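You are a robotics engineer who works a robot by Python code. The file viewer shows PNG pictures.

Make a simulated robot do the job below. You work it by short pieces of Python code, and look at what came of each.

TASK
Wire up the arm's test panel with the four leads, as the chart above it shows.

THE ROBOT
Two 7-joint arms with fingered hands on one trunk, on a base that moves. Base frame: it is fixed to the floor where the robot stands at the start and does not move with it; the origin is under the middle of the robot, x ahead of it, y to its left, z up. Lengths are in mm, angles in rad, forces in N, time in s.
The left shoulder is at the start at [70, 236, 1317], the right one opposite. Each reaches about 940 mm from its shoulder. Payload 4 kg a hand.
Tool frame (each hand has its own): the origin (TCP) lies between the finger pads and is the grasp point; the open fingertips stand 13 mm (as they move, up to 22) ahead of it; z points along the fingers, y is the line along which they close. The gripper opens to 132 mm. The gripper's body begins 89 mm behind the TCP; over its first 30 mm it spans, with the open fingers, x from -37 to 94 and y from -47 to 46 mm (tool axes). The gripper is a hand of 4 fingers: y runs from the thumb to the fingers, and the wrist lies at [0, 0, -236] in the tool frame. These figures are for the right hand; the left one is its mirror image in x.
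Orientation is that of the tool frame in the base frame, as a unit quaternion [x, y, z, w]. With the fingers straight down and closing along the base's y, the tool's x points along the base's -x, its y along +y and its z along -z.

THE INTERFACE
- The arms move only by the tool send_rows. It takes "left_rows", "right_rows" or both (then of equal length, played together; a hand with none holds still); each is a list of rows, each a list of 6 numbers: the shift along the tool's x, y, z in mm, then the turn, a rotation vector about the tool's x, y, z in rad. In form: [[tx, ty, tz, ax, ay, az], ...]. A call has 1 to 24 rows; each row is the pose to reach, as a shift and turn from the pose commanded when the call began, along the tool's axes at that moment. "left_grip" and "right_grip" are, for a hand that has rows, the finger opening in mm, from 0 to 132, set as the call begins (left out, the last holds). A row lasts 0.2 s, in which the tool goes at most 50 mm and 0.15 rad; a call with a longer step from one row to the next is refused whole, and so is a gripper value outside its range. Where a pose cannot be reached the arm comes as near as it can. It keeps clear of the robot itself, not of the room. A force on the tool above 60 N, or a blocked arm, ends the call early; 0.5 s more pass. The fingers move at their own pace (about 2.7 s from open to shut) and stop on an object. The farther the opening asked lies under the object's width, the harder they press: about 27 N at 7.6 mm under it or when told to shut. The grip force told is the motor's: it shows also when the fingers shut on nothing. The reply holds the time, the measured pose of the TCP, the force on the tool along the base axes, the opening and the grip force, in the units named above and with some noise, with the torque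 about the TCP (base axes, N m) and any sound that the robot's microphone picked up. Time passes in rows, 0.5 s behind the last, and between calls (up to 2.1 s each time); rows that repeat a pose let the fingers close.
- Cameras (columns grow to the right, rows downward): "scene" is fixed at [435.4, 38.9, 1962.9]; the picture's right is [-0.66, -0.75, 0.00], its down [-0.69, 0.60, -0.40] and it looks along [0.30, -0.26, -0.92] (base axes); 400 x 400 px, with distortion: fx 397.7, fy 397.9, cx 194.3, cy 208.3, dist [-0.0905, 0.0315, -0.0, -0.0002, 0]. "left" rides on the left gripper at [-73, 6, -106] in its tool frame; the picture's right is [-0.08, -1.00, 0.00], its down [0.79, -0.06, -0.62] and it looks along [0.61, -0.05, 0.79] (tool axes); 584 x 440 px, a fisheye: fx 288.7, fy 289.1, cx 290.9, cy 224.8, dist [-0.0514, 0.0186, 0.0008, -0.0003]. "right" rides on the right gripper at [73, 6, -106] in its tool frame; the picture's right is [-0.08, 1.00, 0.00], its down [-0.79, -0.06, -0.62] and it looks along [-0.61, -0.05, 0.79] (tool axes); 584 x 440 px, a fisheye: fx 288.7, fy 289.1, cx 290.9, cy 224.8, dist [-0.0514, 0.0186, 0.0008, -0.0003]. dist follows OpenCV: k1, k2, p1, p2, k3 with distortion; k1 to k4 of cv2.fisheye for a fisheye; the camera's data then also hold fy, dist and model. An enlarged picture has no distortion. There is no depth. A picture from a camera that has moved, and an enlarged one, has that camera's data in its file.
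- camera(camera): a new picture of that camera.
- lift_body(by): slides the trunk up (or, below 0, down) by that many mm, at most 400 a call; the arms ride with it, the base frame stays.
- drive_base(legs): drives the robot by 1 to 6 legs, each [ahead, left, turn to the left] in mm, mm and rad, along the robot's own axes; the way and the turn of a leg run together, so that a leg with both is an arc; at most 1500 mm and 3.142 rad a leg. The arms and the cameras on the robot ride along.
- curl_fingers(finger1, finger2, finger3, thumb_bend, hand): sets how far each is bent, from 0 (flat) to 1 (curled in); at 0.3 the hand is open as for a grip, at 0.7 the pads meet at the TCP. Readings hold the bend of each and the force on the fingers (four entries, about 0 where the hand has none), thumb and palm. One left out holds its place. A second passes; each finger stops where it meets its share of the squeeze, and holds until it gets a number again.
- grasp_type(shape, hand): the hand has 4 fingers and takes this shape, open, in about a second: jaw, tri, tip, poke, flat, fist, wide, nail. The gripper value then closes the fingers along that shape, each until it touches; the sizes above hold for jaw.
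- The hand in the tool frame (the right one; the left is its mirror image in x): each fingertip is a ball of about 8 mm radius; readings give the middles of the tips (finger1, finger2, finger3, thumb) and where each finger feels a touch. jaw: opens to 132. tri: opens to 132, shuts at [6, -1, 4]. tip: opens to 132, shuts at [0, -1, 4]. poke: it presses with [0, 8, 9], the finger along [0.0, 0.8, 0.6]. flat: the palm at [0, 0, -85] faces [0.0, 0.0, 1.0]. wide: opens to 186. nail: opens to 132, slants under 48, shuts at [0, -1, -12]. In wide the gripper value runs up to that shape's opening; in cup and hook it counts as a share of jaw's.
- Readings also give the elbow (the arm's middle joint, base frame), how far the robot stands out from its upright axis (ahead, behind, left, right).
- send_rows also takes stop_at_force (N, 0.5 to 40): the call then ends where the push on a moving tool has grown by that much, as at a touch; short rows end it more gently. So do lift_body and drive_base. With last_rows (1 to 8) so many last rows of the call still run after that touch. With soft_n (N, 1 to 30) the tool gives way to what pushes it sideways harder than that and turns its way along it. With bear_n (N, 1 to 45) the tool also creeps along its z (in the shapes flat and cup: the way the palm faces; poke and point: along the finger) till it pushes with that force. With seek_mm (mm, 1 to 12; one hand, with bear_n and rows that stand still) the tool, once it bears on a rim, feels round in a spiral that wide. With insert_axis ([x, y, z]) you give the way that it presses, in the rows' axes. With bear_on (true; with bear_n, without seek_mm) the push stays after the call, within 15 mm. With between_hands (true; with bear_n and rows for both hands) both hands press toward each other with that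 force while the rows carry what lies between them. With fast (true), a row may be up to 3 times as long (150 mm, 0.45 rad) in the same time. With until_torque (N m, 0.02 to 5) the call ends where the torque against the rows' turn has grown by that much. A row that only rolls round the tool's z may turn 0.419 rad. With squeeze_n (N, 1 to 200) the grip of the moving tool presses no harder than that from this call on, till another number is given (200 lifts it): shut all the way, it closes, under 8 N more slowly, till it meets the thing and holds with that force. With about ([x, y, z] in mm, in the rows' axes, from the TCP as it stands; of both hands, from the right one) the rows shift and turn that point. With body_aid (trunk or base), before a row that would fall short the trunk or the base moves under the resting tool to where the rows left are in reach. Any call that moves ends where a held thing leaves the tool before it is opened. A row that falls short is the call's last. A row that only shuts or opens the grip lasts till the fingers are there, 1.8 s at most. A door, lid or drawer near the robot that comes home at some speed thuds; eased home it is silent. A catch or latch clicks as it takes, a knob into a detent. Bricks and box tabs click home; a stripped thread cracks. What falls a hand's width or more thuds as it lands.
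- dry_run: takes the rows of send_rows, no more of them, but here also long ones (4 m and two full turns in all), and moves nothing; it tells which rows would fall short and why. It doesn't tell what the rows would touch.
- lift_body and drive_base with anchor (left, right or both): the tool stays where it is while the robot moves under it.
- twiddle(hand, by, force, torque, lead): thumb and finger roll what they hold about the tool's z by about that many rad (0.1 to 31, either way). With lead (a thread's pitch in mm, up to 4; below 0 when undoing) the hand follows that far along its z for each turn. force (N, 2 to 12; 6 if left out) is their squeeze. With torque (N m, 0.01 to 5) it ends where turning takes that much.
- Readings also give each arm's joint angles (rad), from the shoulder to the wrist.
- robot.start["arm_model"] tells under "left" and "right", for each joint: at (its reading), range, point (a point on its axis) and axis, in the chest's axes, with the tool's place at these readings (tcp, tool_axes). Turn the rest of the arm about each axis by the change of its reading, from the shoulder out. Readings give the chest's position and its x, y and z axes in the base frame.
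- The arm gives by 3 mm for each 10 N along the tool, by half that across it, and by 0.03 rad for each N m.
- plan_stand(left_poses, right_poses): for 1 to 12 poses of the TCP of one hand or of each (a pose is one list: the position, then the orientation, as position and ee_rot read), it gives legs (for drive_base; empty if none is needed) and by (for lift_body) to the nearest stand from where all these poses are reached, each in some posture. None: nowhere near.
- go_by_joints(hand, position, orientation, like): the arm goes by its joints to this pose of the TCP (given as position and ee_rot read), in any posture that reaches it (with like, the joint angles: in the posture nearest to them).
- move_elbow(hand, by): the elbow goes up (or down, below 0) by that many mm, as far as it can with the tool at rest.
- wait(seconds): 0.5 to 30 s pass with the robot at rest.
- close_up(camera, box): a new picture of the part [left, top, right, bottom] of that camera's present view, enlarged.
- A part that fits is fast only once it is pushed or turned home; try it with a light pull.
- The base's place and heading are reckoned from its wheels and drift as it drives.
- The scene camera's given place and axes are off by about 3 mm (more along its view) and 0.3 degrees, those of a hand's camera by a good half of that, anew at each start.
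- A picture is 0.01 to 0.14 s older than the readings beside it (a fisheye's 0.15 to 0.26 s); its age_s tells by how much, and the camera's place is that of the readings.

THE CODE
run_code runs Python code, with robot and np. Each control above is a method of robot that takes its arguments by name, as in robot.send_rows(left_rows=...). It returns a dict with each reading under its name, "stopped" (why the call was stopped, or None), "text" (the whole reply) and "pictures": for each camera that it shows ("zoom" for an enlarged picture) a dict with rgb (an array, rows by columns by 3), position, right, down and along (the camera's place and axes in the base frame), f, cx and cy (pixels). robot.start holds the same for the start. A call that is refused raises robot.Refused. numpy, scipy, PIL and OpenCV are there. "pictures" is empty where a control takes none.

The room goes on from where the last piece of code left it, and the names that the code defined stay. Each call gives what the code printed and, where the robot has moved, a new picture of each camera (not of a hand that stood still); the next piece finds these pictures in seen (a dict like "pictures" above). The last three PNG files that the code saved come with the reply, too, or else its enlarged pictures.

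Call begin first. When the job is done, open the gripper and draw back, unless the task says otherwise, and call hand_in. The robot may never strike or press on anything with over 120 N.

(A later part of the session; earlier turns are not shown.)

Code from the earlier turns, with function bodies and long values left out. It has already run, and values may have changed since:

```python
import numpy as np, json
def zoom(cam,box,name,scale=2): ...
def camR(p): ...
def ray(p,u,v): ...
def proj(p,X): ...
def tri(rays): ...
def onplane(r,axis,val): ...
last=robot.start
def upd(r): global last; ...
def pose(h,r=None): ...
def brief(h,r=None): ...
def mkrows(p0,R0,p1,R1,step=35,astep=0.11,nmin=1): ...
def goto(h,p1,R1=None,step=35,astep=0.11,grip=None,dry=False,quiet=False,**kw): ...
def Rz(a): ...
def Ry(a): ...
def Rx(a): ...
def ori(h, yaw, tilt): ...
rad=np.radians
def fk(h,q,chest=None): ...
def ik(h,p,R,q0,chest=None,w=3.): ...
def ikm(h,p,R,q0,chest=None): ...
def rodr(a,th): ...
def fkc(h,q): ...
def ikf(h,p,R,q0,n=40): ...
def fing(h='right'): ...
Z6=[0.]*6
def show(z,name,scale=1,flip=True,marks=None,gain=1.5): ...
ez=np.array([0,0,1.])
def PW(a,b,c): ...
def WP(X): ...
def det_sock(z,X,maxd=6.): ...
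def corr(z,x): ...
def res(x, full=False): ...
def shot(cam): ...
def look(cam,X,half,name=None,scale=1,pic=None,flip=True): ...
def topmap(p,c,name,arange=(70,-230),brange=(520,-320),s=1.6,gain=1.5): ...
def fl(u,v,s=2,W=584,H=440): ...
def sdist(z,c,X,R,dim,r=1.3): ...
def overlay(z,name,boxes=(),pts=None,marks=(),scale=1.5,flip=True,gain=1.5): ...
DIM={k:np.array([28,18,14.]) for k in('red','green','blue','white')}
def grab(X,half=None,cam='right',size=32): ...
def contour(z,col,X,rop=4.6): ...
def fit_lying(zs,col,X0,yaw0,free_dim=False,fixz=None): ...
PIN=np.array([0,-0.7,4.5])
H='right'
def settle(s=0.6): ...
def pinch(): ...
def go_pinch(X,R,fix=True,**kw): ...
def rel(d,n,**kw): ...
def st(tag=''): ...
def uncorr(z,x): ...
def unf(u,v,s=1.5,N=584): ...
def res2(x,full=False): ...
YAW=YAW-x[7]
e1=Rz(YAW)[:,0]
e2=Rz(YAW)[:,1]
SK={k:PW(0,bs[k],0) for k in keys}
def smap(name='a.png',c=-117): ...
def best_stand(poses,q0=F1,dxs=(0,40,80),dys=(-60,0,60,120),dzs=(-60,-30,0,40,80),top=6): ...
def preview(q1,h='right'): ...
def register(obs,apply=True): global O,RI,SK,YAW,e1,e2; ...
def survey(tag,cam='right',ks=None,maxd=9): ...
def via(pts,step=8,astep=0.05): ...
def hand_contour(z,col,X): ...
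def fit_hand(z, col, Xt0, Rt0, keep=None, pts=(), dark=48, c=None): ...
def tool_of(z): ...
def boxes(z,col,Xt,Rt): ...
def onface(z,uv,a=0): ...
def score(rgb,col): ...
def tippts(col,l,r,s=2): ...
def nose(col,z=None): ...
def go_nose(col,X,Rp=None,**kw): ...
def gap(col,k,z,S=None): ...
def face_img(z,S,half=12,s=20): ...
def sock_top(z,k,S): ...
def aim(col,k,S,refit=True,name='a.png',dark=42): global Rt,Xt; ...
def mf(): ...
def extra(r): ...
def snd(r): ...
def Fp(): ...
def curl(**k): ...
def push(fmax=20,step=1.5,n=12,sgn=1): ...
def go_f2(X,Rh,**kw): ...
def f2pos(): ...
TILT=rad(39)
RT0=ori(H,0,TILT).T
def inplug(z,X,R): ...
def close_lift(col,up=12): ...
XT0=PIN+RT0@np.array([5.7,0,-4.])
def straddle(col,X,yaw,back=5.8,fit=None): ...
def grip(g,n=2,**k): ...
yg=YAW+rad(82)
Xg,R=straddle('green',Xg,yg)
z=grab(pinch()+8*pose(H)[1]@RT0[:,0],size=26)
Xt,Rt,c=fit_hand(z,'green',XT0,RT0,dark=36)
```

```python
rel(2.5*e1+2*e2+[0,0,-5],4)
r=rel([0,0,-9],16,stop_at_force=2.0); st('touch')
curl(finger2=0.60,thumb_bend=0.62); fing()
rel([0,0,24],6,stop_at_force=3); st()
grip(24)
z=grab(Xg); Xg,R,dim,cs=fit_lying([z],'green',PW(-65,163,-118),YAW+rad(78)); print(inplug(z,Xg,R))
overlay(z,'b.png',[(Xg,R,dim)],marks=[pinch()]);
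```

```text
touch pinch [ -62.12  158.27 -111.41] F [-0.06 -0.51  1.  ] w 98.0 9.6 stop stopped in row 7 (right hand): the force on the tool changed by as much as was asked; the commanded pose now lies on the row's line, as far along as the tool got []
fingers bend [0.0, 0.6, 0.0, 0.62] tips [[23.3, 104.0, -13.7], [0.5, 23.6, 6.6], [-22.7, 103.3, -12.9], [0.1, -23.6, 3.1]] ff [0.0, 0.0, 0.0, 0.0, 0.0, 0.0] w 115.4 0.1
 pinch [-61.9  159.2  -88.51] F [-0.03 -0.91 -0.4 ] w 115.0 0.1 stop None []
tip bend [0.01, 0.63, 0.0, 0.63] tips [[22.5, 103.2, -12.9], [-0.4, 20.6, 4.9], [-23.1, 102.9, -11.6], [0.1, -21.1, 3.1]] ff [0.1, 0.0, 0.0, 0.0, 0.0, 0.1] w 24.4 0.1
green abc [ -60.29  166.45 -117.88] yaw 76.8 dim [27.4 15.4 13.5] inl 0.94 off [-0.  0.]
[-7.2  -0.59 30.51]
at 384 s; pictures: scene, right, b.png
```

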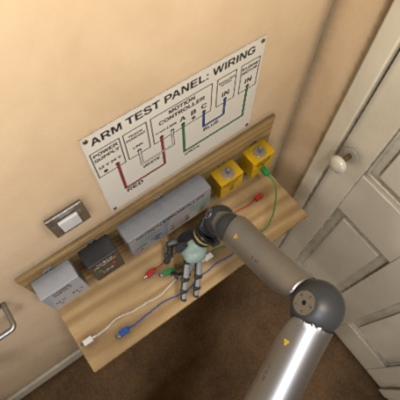

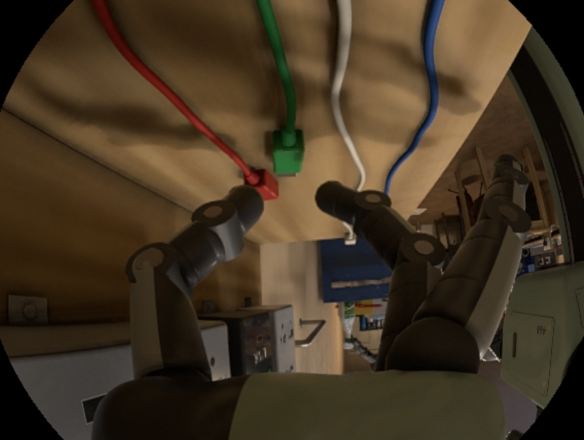

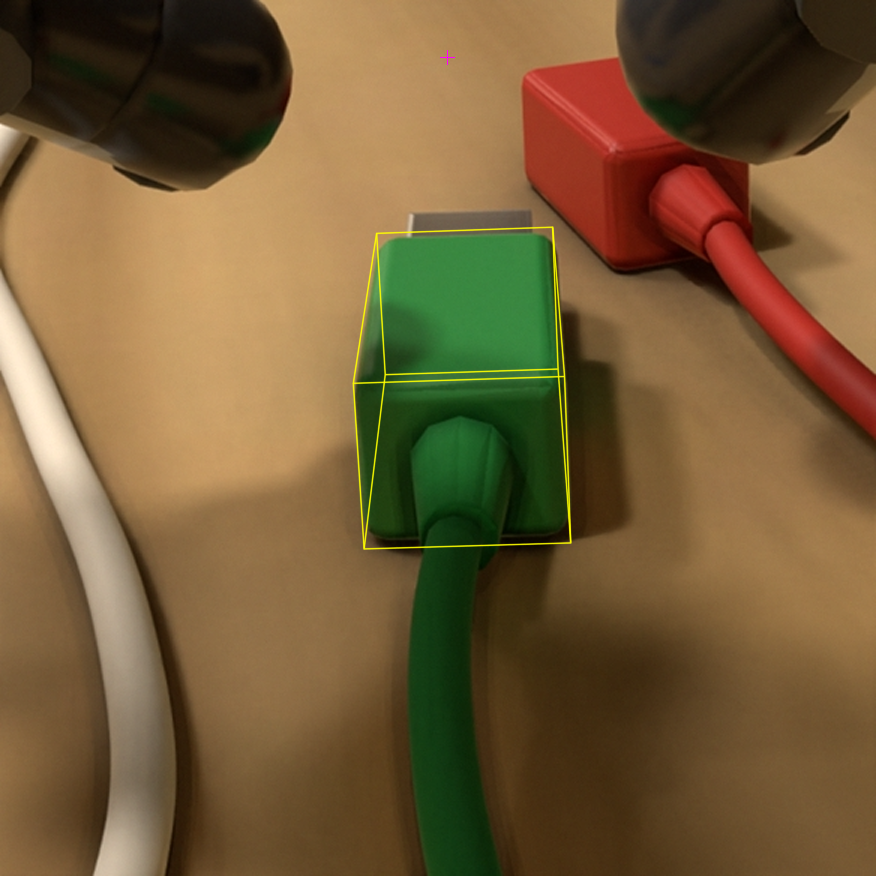

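```python
TILT=rad(35); RI=ori(H,YAW,TILT); RT0=ori(H,0,TILT).T; XT0=PIN+RT0@np.array([4.5,0,-4.5])
Xg,R=straddle('green',Xg,YAW+rad(77),back=3.0)
def close_lift(up=12,sq=15):
    grip(0,squeeze_n=sq); settle(0.5); fing(); print(Fp())
    rel([0,0,up],6); fing()
    curl(finger1=0,finger3=0); settle(0.5)
    z=grab(pinch()+8*pose(H)[1]@RT0[:,0],size=26); st('lift'); fing(); print(last.get('right_touch'))
    return z
z=close_lift()
Xt,Rt,c=fit_hand(z,'green',XT0,RT0,dark=36)
overlay(z,'b.png',boxes(z,'green',Xt,Rt),c,scale=1.5);
```

```text
pinch [ -61.27  163.02 -105.09] F [ 0.01 -0.1  -0.6 ] w 24.3 0.0 stop None []
green abc [ -62.03  165.86 -117.54] yaw 76.5 dim [27.4 15.4 13.5] inl 0.93 off [ 0. -0.]
pinch in plug [-2.72 -0.96 12.76]
touch pinch [ -63.51  162.23 -114.39] F [ 0.05 -0.6   2.3 ] w 23.9 0.0 stop stopped in row 13 (right hand): the force on the tool changed by as much as was asked; the commanded pose now lies on the row's line, as far along as the tool got []
[None, None, None, [6.2, -24.3, 15.1]] [-0.54 -0.15  1.91]
green abc [ -62.02  165.04 -117.77] yaw 76.5 dim [27.4 15.4 13.5] inl 0.87 off [-0. -0.]
pinch in plug [-2.82 -0.21  4.54]
tip bend [0.1, 0.67, 0.18, 0.65] tips [[23.5, 94.2, -4.7], [0.1, 12.7, 5.4], [-23.3, 84.7, 0.7], [0.3, -16.1, 3.1]] ff [2.8, 8.1, 0.0, 0.0, 8.1, 0.1] w 13.0 13.5
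tip bend [0.13, 0.68, 0.18, 0.66] tips [[22.6, 91.7, -4.2], [0.2, 11.5, 5.0], [-23.3, 84.7, 0.7], [0.5, -14.4, 2.9]] ff [3.7, 12.9, 0.1, 0.0, 12.8, 0.0] w 12.8 14.7
[-1.37  0.31  2.82]
tip bend [0.27, 0.67, 0.17, 0.66] tips [[22.9, 77.9, 2.7], [-0.8, 13.3, 5.5], [-23.3, 84.7, 0.7], [-0.2, -16.5, 3.1]] ff [0.0, 6.2, 0.0, 0.0, 6.2, 0.1] w 12.8 6.9
lift pinch [ -62.92  162.47 -102.89] F [ 0.59  0.15 -0.5 ] w 107.8 6.3 stop None []
fingers bend [0.0, 0.67, 0.05, 0.66] tips [[23.6, 103.3, -13.2], [-0.8, 13.3, 5.5], [-23.1, 98.0, -8.3], [-0.2, -16.5, 3.1]] ff [0.0, 6.2, 0.1, 0.1, 6.4, 0.0] w 107.8 6.3
[None, [0.9, 6.6, 4.6], None, [0.1, -8.4, 3.5]]
in hand: d [-0.86 -0.7   0.04] roll/pitch/yaw [-0.15  0.03  1.53] inl 0.89 142
at 398 s; pictures: scene, right, a.png, b.png
```

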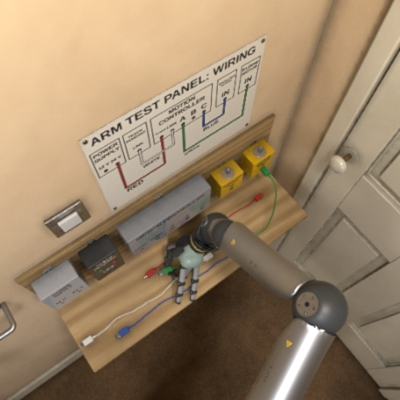

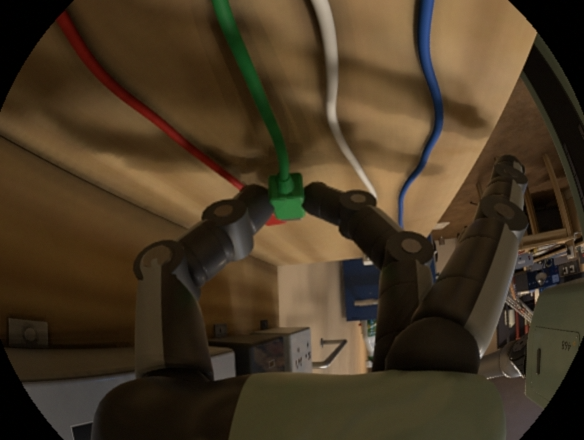

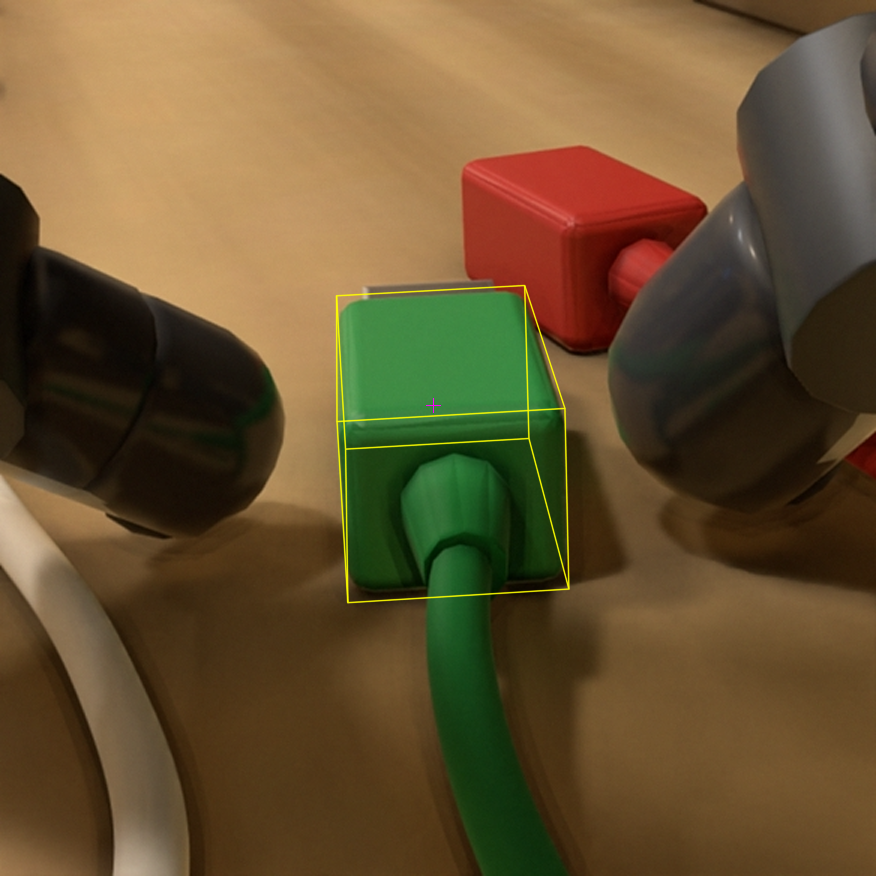

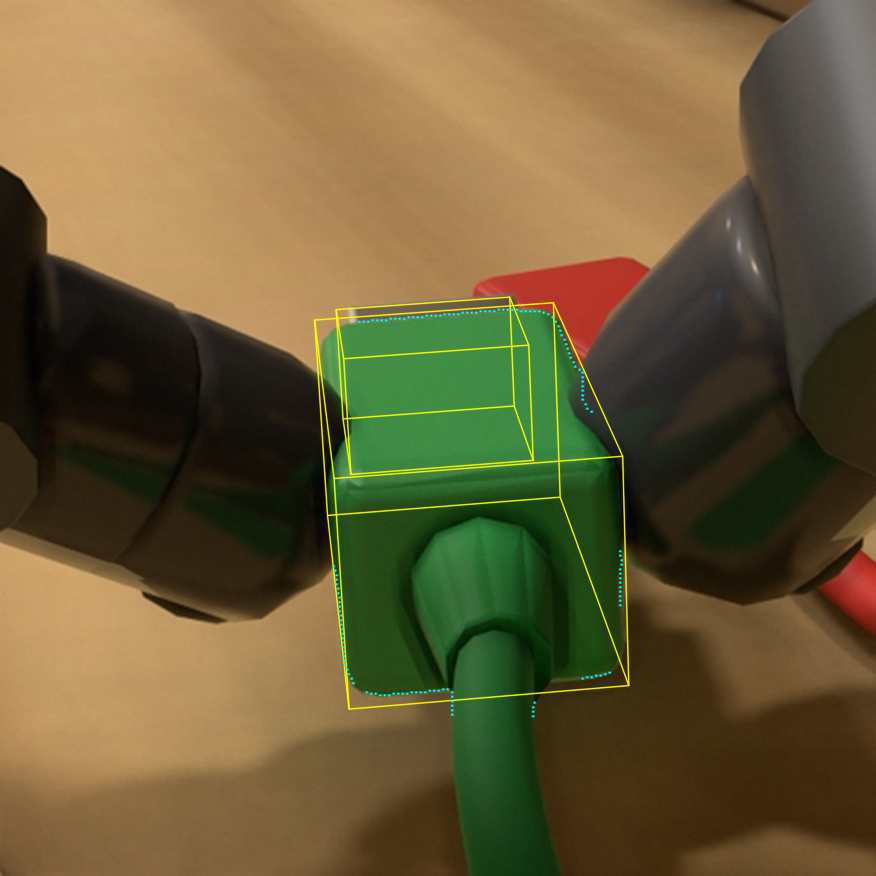

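```python
via([(-72,155,-75,70),(-76,130,-35,35),(-62,98,4,0)])
brief(H); fing()
z=grab(pinch()+15*e1,size=26)
Xt,Rt,c=fit_hand(z,'green',XT0,RT0,dark=36)
overlay(z,'a.png',boxes(z,'green',Xt,Rt),c,marks=[SK['A']],scale=2); smap('b.png');
```

```text
(-72, 155, -75, 70) pinch [-71.93 155.32 -73.6 ] F [ 0.17  0.32 -0.8 ] w 107.8 5.8 stop None []
(-76, 130, -35, 35) pinch [-75.54 129.51 -36.09] F [ 0.21 -0.08  0.5 ] w 107.8 5.7 stop None []
(-62, 98, 4, 0) pinch [-61.8   99.39   4.59] F [-0.25  0.58 -0.1 ] w 107.7 5.9 stop None []
right t 405.5 p [701.5, -167.3, 953.7] F [-0.2, 0.6, -0.1] T [-0.03, 0.03, -0.04] w 107.7 5.9 stop None elb [249.9, -213.9, 1274.3] q [0.269, 2.084, -0.335, 2.133, -0.757, 0.042, 0.656]
fingers bend [0.0, 0.67, 0.05, 0.66] tips [[23.6, 103.3, -13.2], [-0.8, 13.3, 5.5], [-23.1, 98.0, -8.3], [-0.2, -16.5, 3.1]] ff [0.0, 6.1, 0.0, 0.0, 6.1, 0.0] w 107.7 5.9
in hand: d [-2.23 -0.74  0.9 ] roll/pitch/yaw [-0.84 -0.68  1.19] inl 0.85 168
at 406 s; pictures: scene, right, a.png, b.png
```

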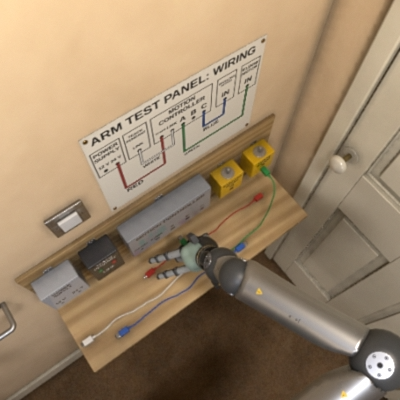

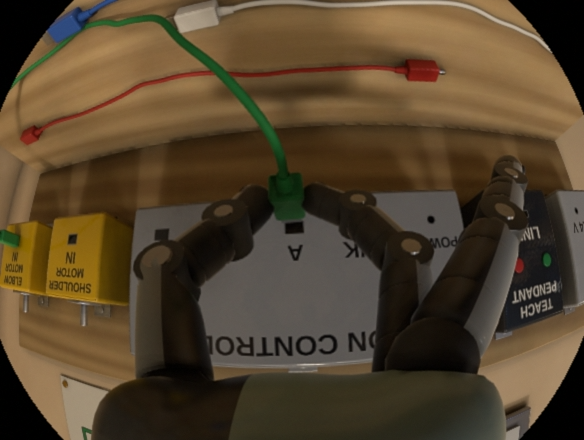

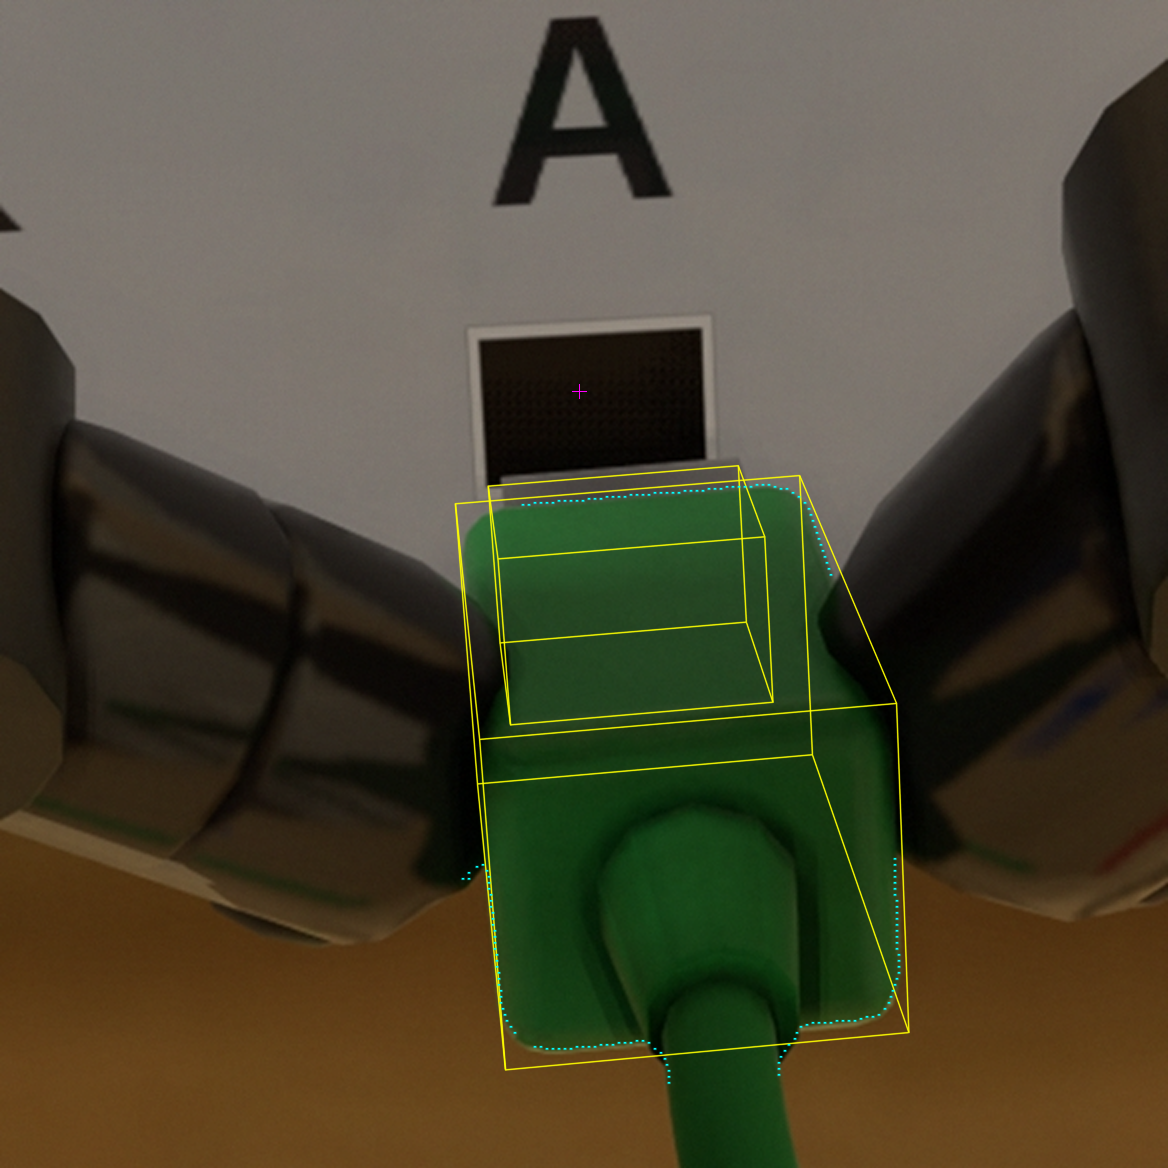

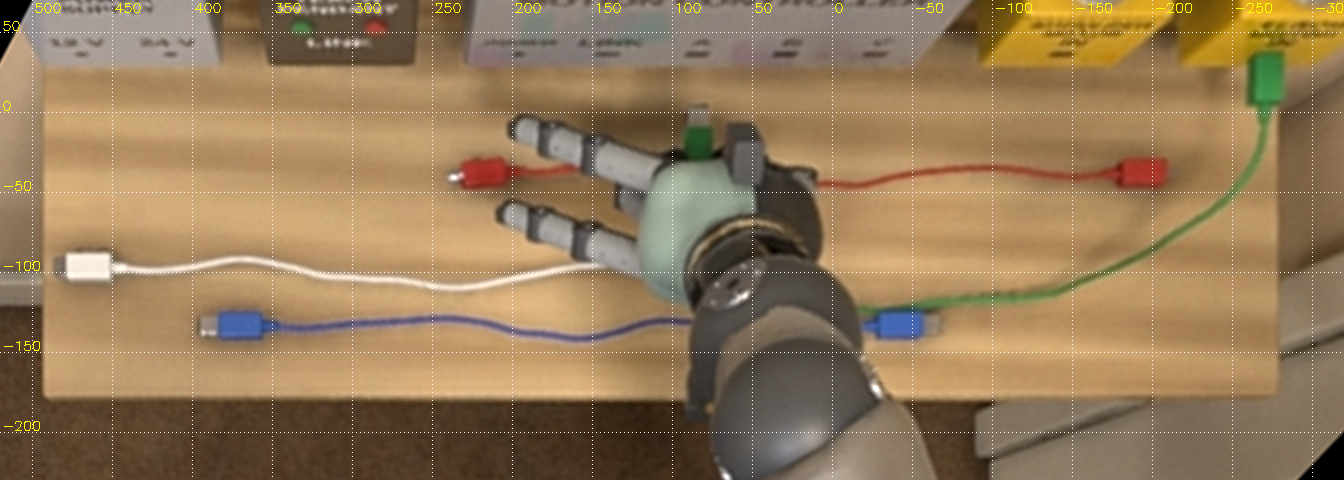

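```python
TIP={'green':np.array([10.5,11.6,8.]),'blue':np.array([10.5,11.6,8.])}
Xt,Rt,c=fit_hand(z,'green',XT0,RT0,dark=36,pts=tippts('green',(500,477),(740,459)))
def approach(col,k,z):
    S,w=sock_top(z,k,SK[k]); print(WP(S),w)
    go_nose(col,S-18*e1,step=6); z,S,d=aim(col,k,S)
    rel((-8-d[0])*e1-d[1]*e2-d[2]*ez,6); z,S,d=aim(col,k,S)
    rel((-3.5-d[0])*e1-d[1]*e2-d[2]*ez,5); z,S,d=aim(col,k,S); st()
    return z,S,d
curl(finger3=0)
z,S_,d=approach('green','A',z)
z2=look('left',SK['A']-12*e1,20,'b.png',1.5)
```

```text
in hand: d [-1.23 -0.87  0.47] roll/pitch/yaw [-0.4  -1.55  0.8 ] inl 0.85 168
[-0.   96.85 -1.2 ] 13.100000000000186
socket [-0.   97.58  0.15] w 13.05 nose-socket [-19.19  -0.24  -0.2 ] rpy [ 0.08 -0.13 -0.04]
socket [ 0.   97.88 -0.1 ] w 13.0 nose-socket [-7.37 -0.84  0.19] rpy [-0.05 -0.18 -0.02]
socket [-0.   97.48 -0.6 ] w 13.0 nose-socket [-2.77  0.46 -0.59] rpy [-0.08 -0.15 -0.01]
 pinch [-32.55  97.8    1.84] F [0.16 0.51 0.4 ] w 107.7 6.5 stop None []
at 414 s; pictures: scene, right, a.png, b.png
```

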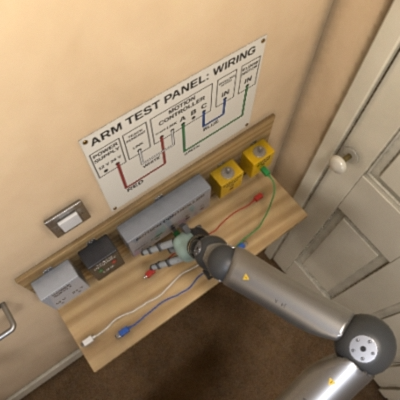

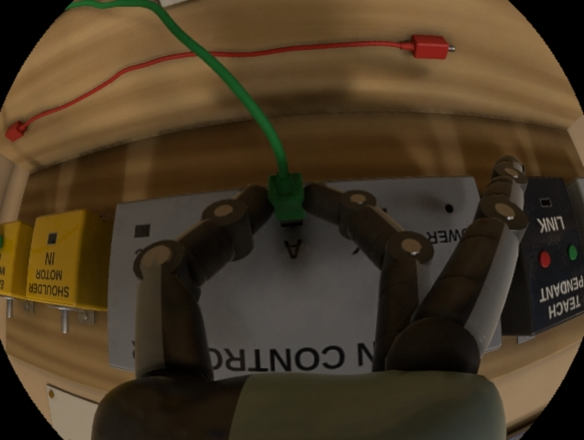

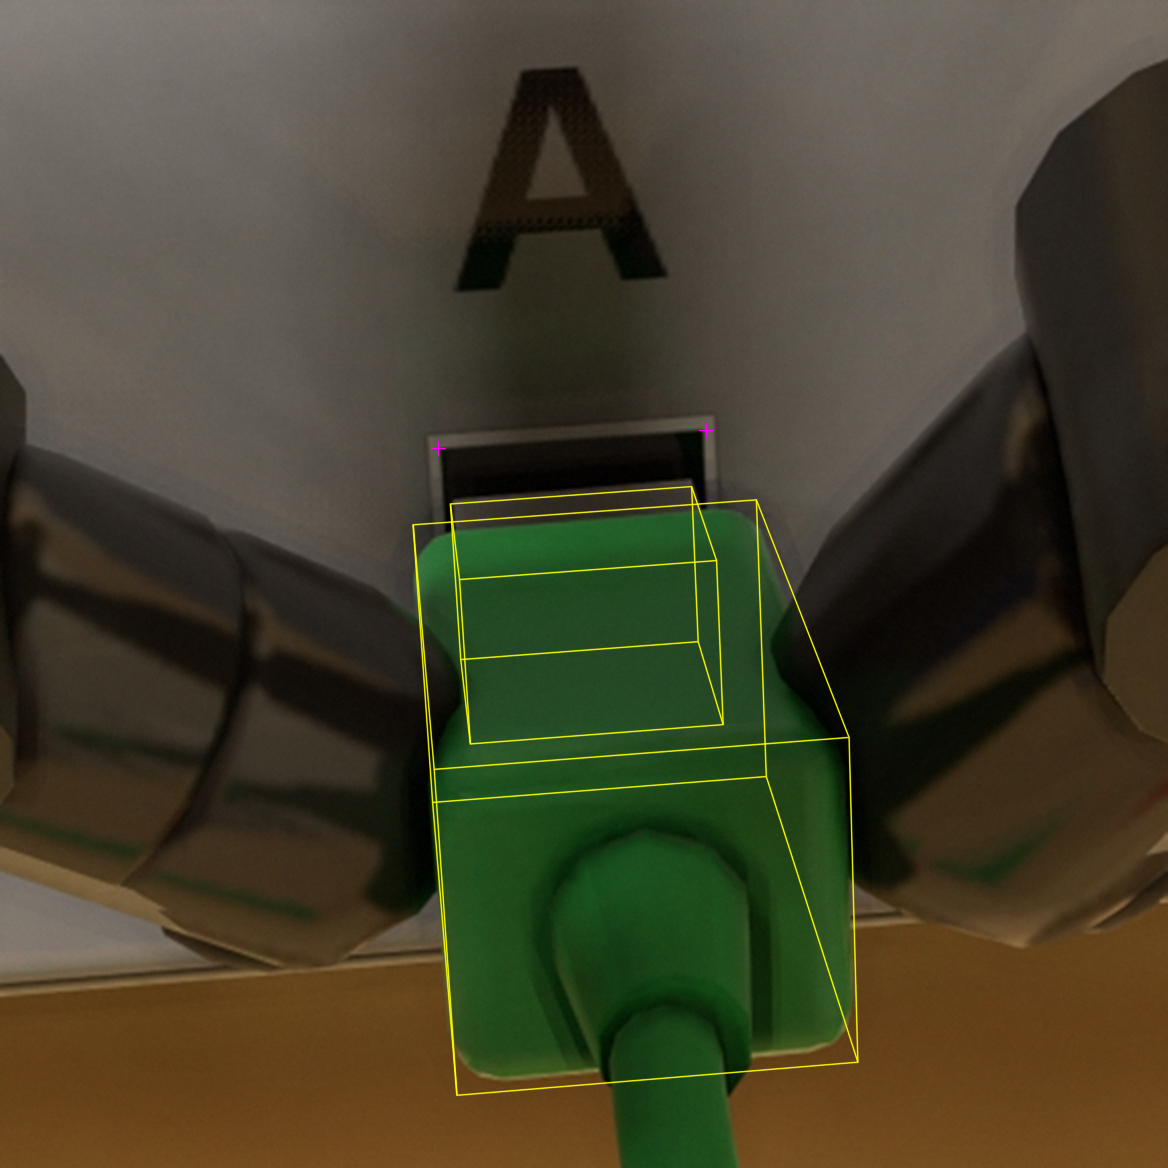

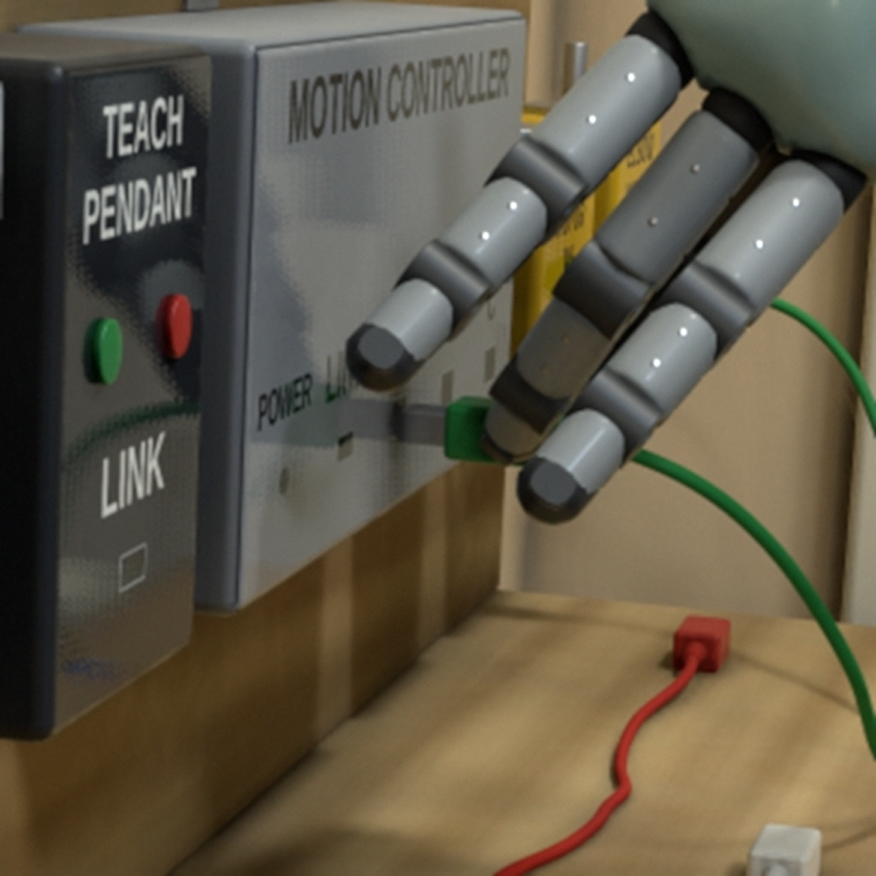

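```python
def feed(col,d,depth=8.5,fmax=5.0):
    r=rel((3.5-d[0])*e1-d[1]*e2-(d[2]+0.2)*ez,12,stop_at_force=4); settle(); print(WP(nose(col)[0]),Fp(),snd(r))
    for i in range(10):
        if WP(nose(col)[0])[0]>depth or -Fp()[0]>fmax or last[H+'_finger forces'][2]>0.5: break
        push(99,1.3,1); print('      nose',WP(nose(col)[0]))
    z=grab(pinch()+14*e1,size=26); overlay(z,'a.png',boxes(z,col,Xt,Rt),scale=1.5)
    return z
z=feed('green',d)
z2=look('left',SK['A']-12*e1,14,'b.png',1.5)
```

```text
[ 1.45 97.73 -0.5 ] [-2.01 -0.53  0.64] ["stopped in row 12 (right hand): the force on the tool changed by as much as was asked; the commanded pose now lies on the row's line, as far along as the tool got"]
    [-27.88  98.38   3.84] [-3.09 -0.11  0.14] [0.1, 6.1, 0.0, 0.0, 6.4, 0.1] []
      nose [ 1.57 97.44 -0.2 ]
    [-26.98  99.66   3.44] [-4.59 -0.13 -0.07] [0.0, 6.2, 0.1, 0.0, 6.6, 0.1] []
      nose [ 2.48 98.78 -0.6 ]
    [-24.75  99.35   3.64] [-4.12 -0.69  0.64] [0.0, 6.4, 0.1, 0.0, 6.6, 0.0] []
      nose [ 4.71 98.46 -0.4 ]
    [-22.57  99.64   1.63] [-4.81 -0.19  0.15] [0.1, 6.5, 0.0, 0.1, 6.7, 0.0] []
      nose [ 6.88 98.89 -2.46]
    [-23.51  98.86   1.93] [-6.92  0.06  0.4 ] [0.1, 6.9, 0.0, 0.1, 6.8, 0.0] []
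      nose [ 5.95 98.11 -2.16]
at 423 s; pictures: scene, right, a.png, b.png
```

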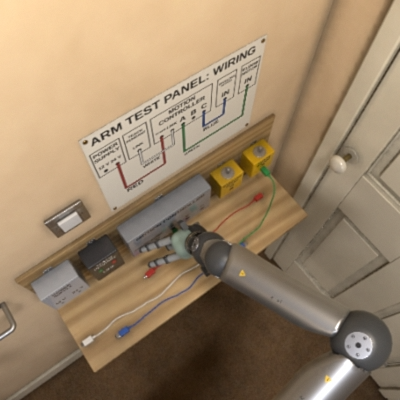

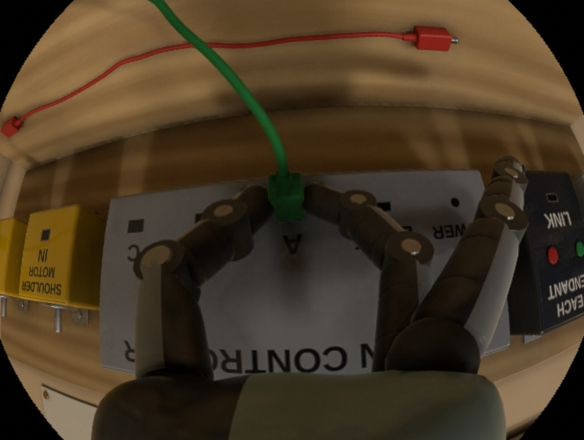

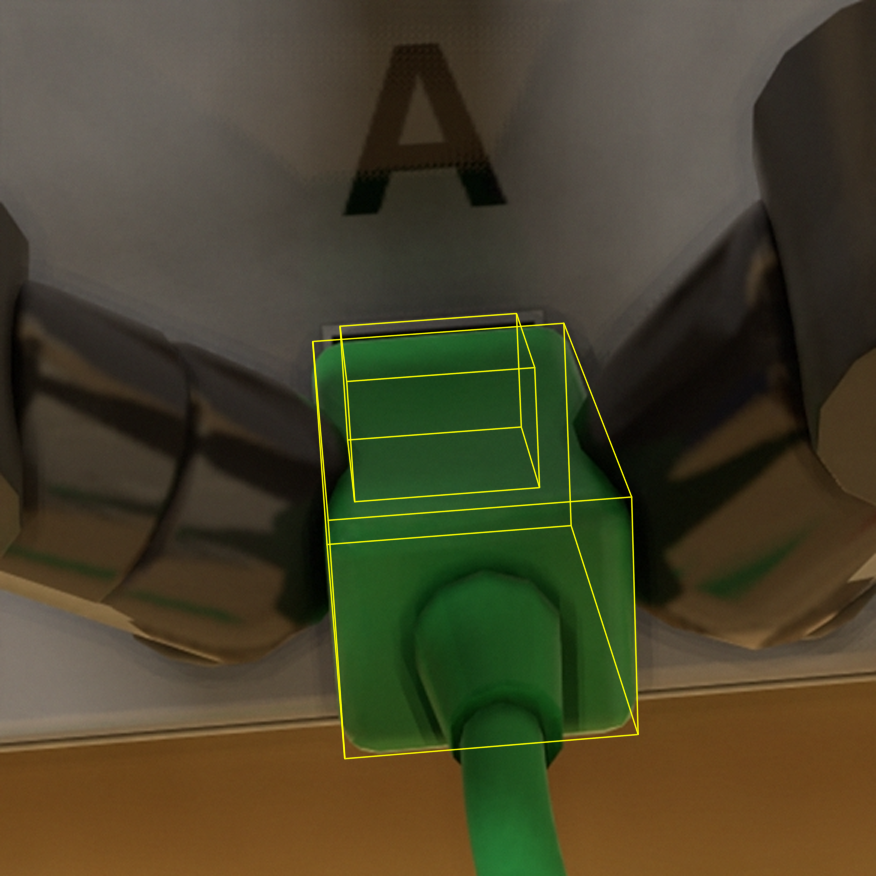

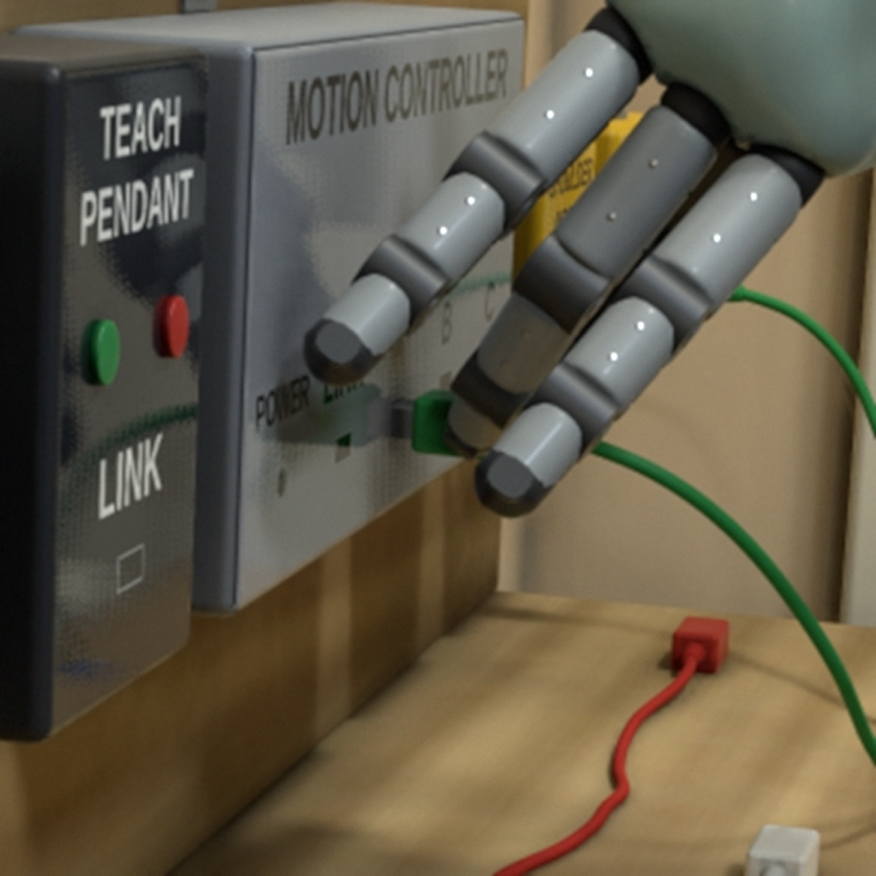

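```python
def regrip(col,Xc,fit=None,tilt=46,back=7.0,op=0.62):
    F=Fp(); rel(np.clip(F[0]/2.0,-4,0)*e1,3); 
    curl(finger2=op,thumb_bend=op)
    Rr=ori(H,YAW,rad(tilt))
    go_pinch(Xc-(back+2)*e1+[0,0,0.5],Rr,step=3,astep=0.04); st()
    z=grab(Xc,size=26)
    Xq,Rq=(fit(z,Xc,YAW) if fit else fit_lying([z],col,Xc,YAW)[:2]); q=inplug(z,Xq,Rz(YAW)); print('pinch in plug',q)
    overlay(z,'a.png',[(Xq,Rq,DIM[col])],marks=[pinch()])
    return Xq,q
def squeeze(seq=((0.66,0.66),(0.70,0.68),(0.78,0.69))):
    for f2_,th in seq:
        curl(finger2=f2_,thumb_bend=th); settle(0.5); print(last[H+'_finger forces'],Fp(),last[H+'_fingertips'][1::2])
        if abs(Fp()[1])>3: push(99,0,1)
def push(fmax=20,step=1.5,n=12,sgn=1):
    for i in range(n):
        F=Fp(); p,R=pose(H); d=sgn*step*e1+np.clip(0.35*F[1],-1.5,1.5)*e2+np.clip(0.35*F[2],-1.5,1.5)*ez; t=R.T@d
        rows=[list(map(float,np.r_[t*k,0,0,0])) for k in (0.5,1,1,1)]
        r=upd(robot.send_rows(**{H+'_rows':rows})); F=Fp(); ff=last[H+'_finger forces']
        print('   ',WP(pinch()),F,ff,snd(r))
        if 'heard' in r['text']: return 'snap'
        if -sgn*F[0]>fmax or ff[2]>1.5 or ff[0]>1.5 or r['stopped'] or (sgn>0 and WP(pinch())[0]>-13): return 'limit'
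Xc=nose('green',z)[0]-26.3*e1; print(WP(Xc))
Xq,q=regrip('green',Xc)
```

```text
[-20.23  98.28   0.22]
 pinch [-28.3   99.08   0.16] F [-0.22  0.18  0.6 ] w 114.9 0.0 stop None []
green abc [-26.56  97.45  -0.28] yaw 1.2 dim [27.4 15.4 13.5] inl 0.87 off [-0. -0.]
pinch in plug [-3.83  0.79  1.83]
at 429 s; pictures: scene, right, a.png
```

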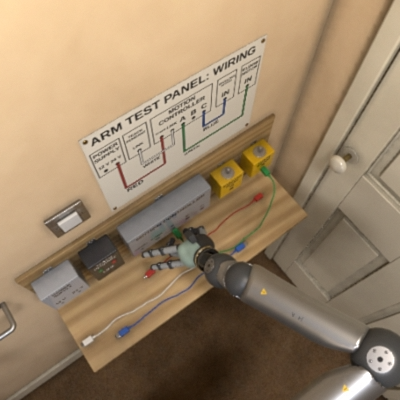

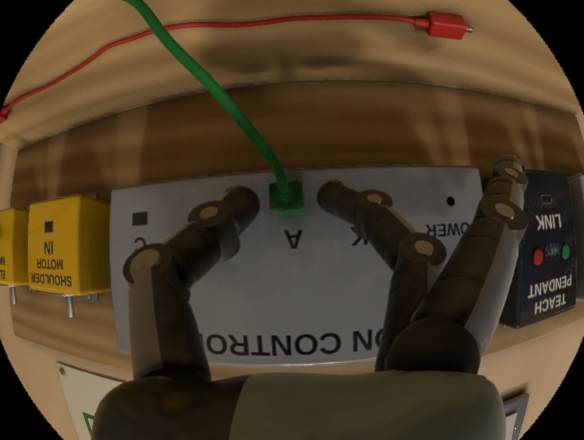

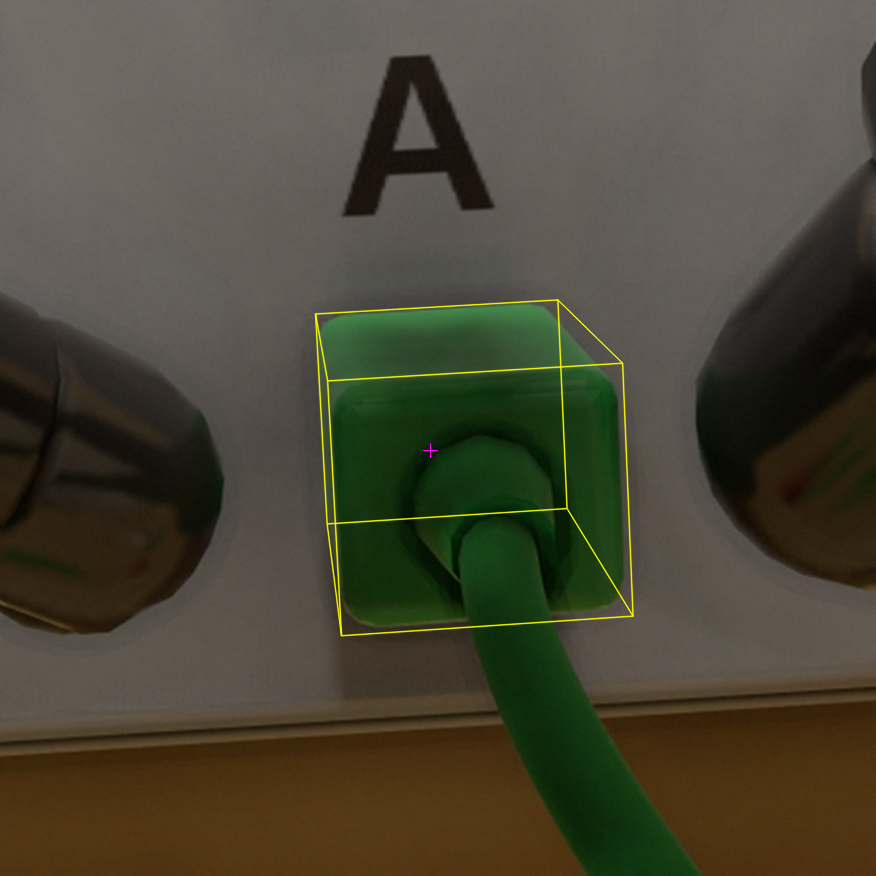

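```python
rel(1.0*e1-1.2*e2-1.6*ez,3)
z2=look('left',SK['A']-12*e1,14,'b.png',1.5)
squeeze()
z=grab(Xc,size=26); overlay(z,'a.png',marks=[pinch()]);
z2=look('left',SK['A']-12*e1,14,'c.png',1.5)
```

```text
[0.0, 2.3, 0.1, 0.0, 2.2, 0.0] [-0.15  0.37  0.65] [[0.0, 15.1, 5.5], [-0.3, -16.2, 3.9]]
[0.1, 5.7, 0.1, 0.0, 7.2, 0.0] [-1.12 -1.4   0.51] [[0.8, 17.7, 8.6], [-0.6, -11.6, 3.7]]
[0.0, 5.9, 0.1, 0.0, 5.7, 0.1] [-0.18  0.51 -0.14] [[0.1, 16.9, 7.5], [0.1, -11.8, 2.4]]
at 435 s; pictures: scene, right, b.png, a.png, c.png
```

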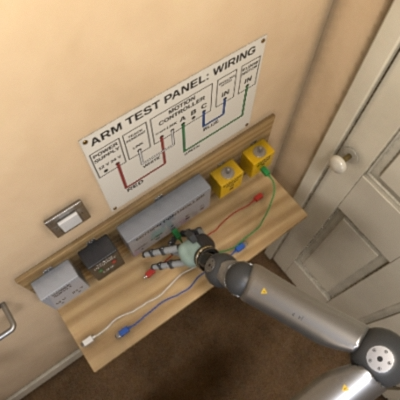

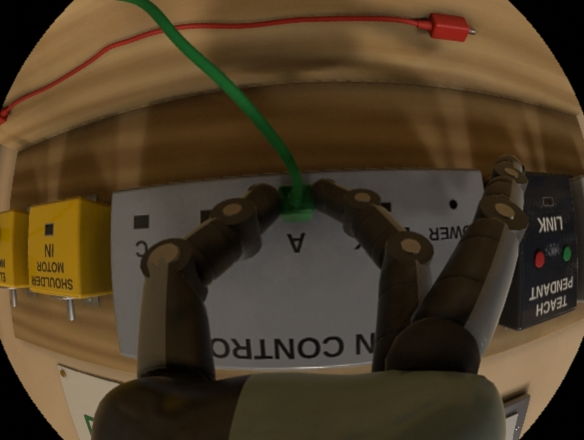

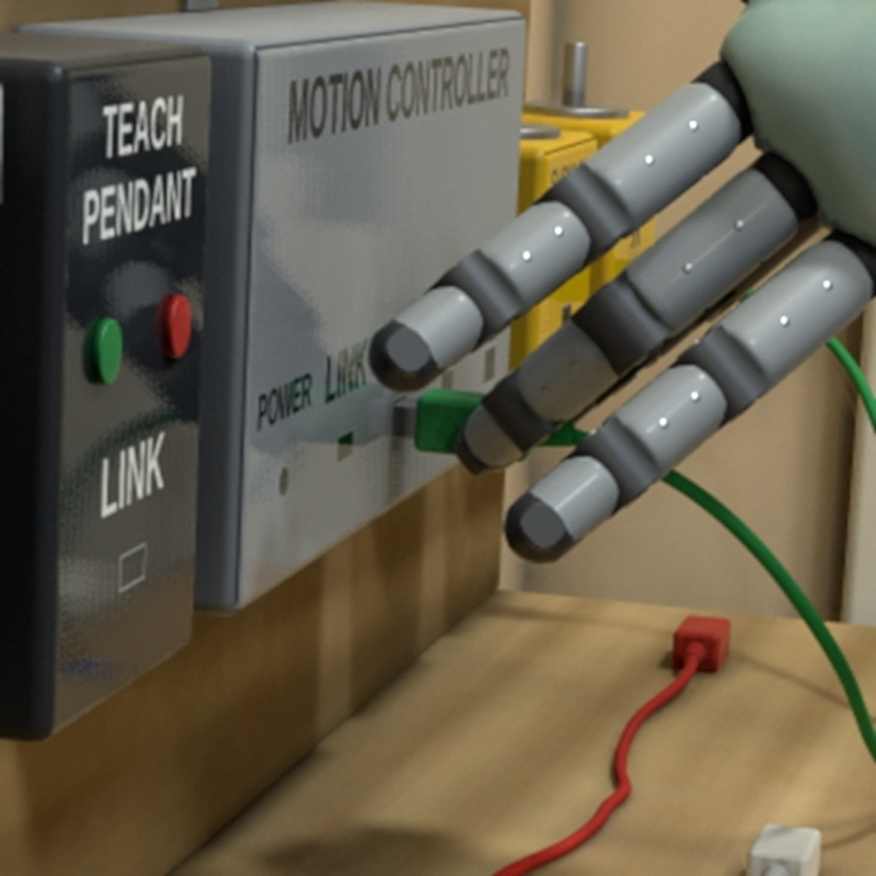

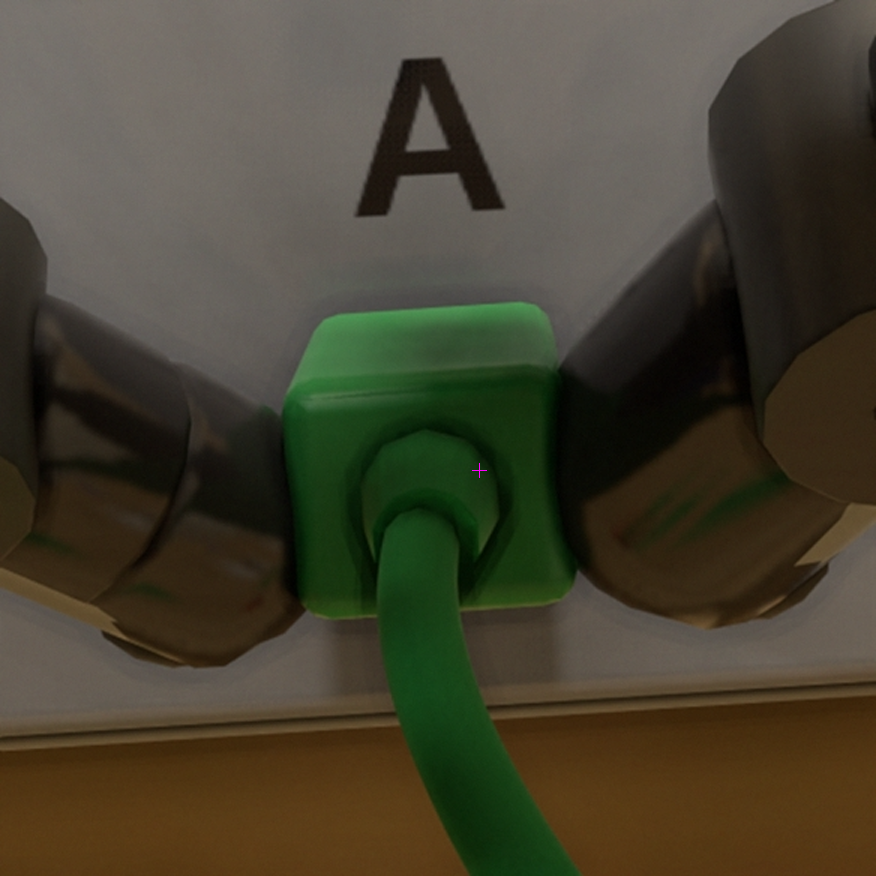

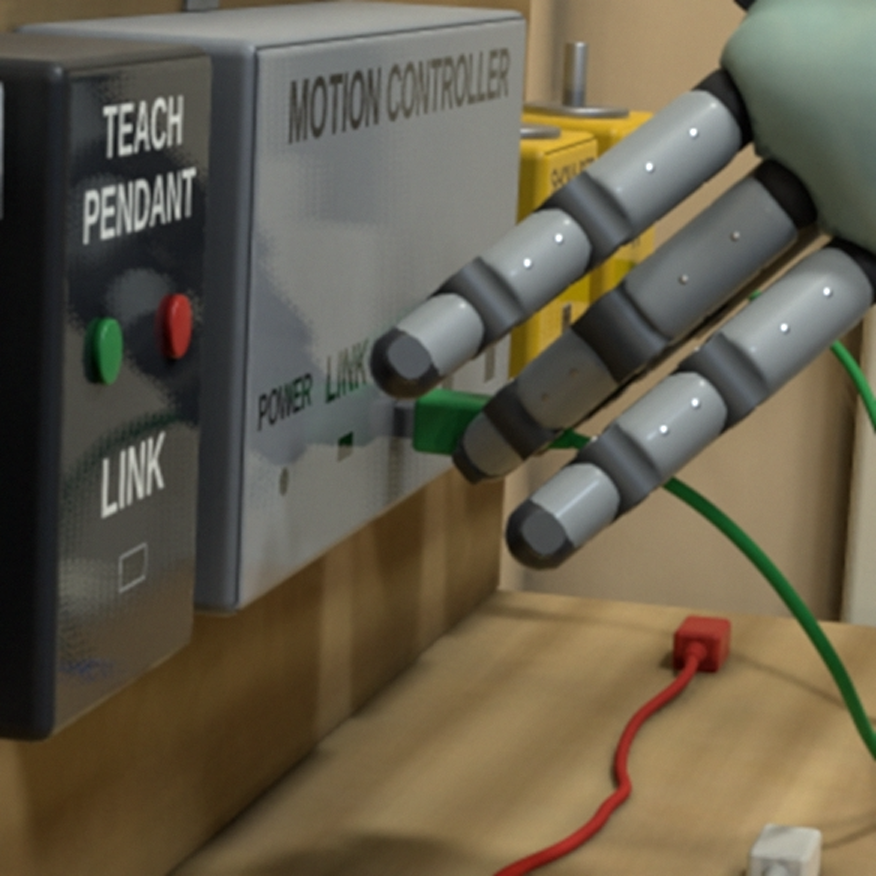

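```python
grip(22); rel(1.8*ez+0.8*e2,2); 
grip(0,squeeze_n=200); settle(0.6); fing(); print(Fp())
push(99,0,1); fing()
curl(finger1=0,finger3=0); settle(0.5); fing(); print(Fp())
z=grab(Xc,size=26); overlay(z,'a.png',marks=[pinch()]);
```

```text
tip bend [0.01, 0.63, 0.01, 0.64] tips [[22.6, 102.7, -11.5], [-0.1, 18.7, 6.3], [-22.3, 102.3, -12.5], [0.0, -21.2, 3.2]] ff [0.0, 0.0, 0.0, 0.0, 0.1, 0.1] w 20.7 0.1
tip bend [0.16, 0.67, 0.15, 0.66] tips [[22.6, 85.8, -0.2], [0.6, 13.6, 5.7], [-22.5, 89.2, -1.0], [-0.4, -14.4, 3.5]] ff [0.0, 24.8, 0.0, 0.1, 23.9, 0.0] w 12.0 27.1
tip bend [0.19, 0.67, 0.18, 0.66] tips [[23.1, 82.5, 2.4], [0.6, 13.6, 5.7], [-23.0, 86.3, 0.0], [-0.4, -14.4, 3.5]] ff [0.0, 24.9, 0.0, 0.0, 23.9, 0.0] w 12.0 26.8
[1.79 0.84 0.23]
    [-28.55  98.55   2.46] [ 1.74  0.17 -0.69] [0.1, 24.6, 0.0, 0.1, 24.8, 0.1] []
tip bend [0.19, 0.67, 0.26, 0.66] tips [[23.1, 82.5, 2.4], [0.6, 13.6, 5.7], [-22.7, 78.4, 3.6], [-0.4, -14.4, 3.5]] ff [0.1, 24.6, 0.0, 0.1, 24.8, 0.1] w 12.0 27.1
fingers bend [0.11, 0.67, 0.0, 0.66] tips [[21.9, 92.4, -4.0], [0.6, 13.6, 5.7], [-22.6, 103.9, -12.9], [-0.4, -14.4, 3.5]] ff [0.1, 24.7, 0.0, 0.1, 24.9, 0.0] w 94.1 24.8
[ 1.71 -0.18  0.05]
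at 443 s; pictures: scene, right, a.png
```

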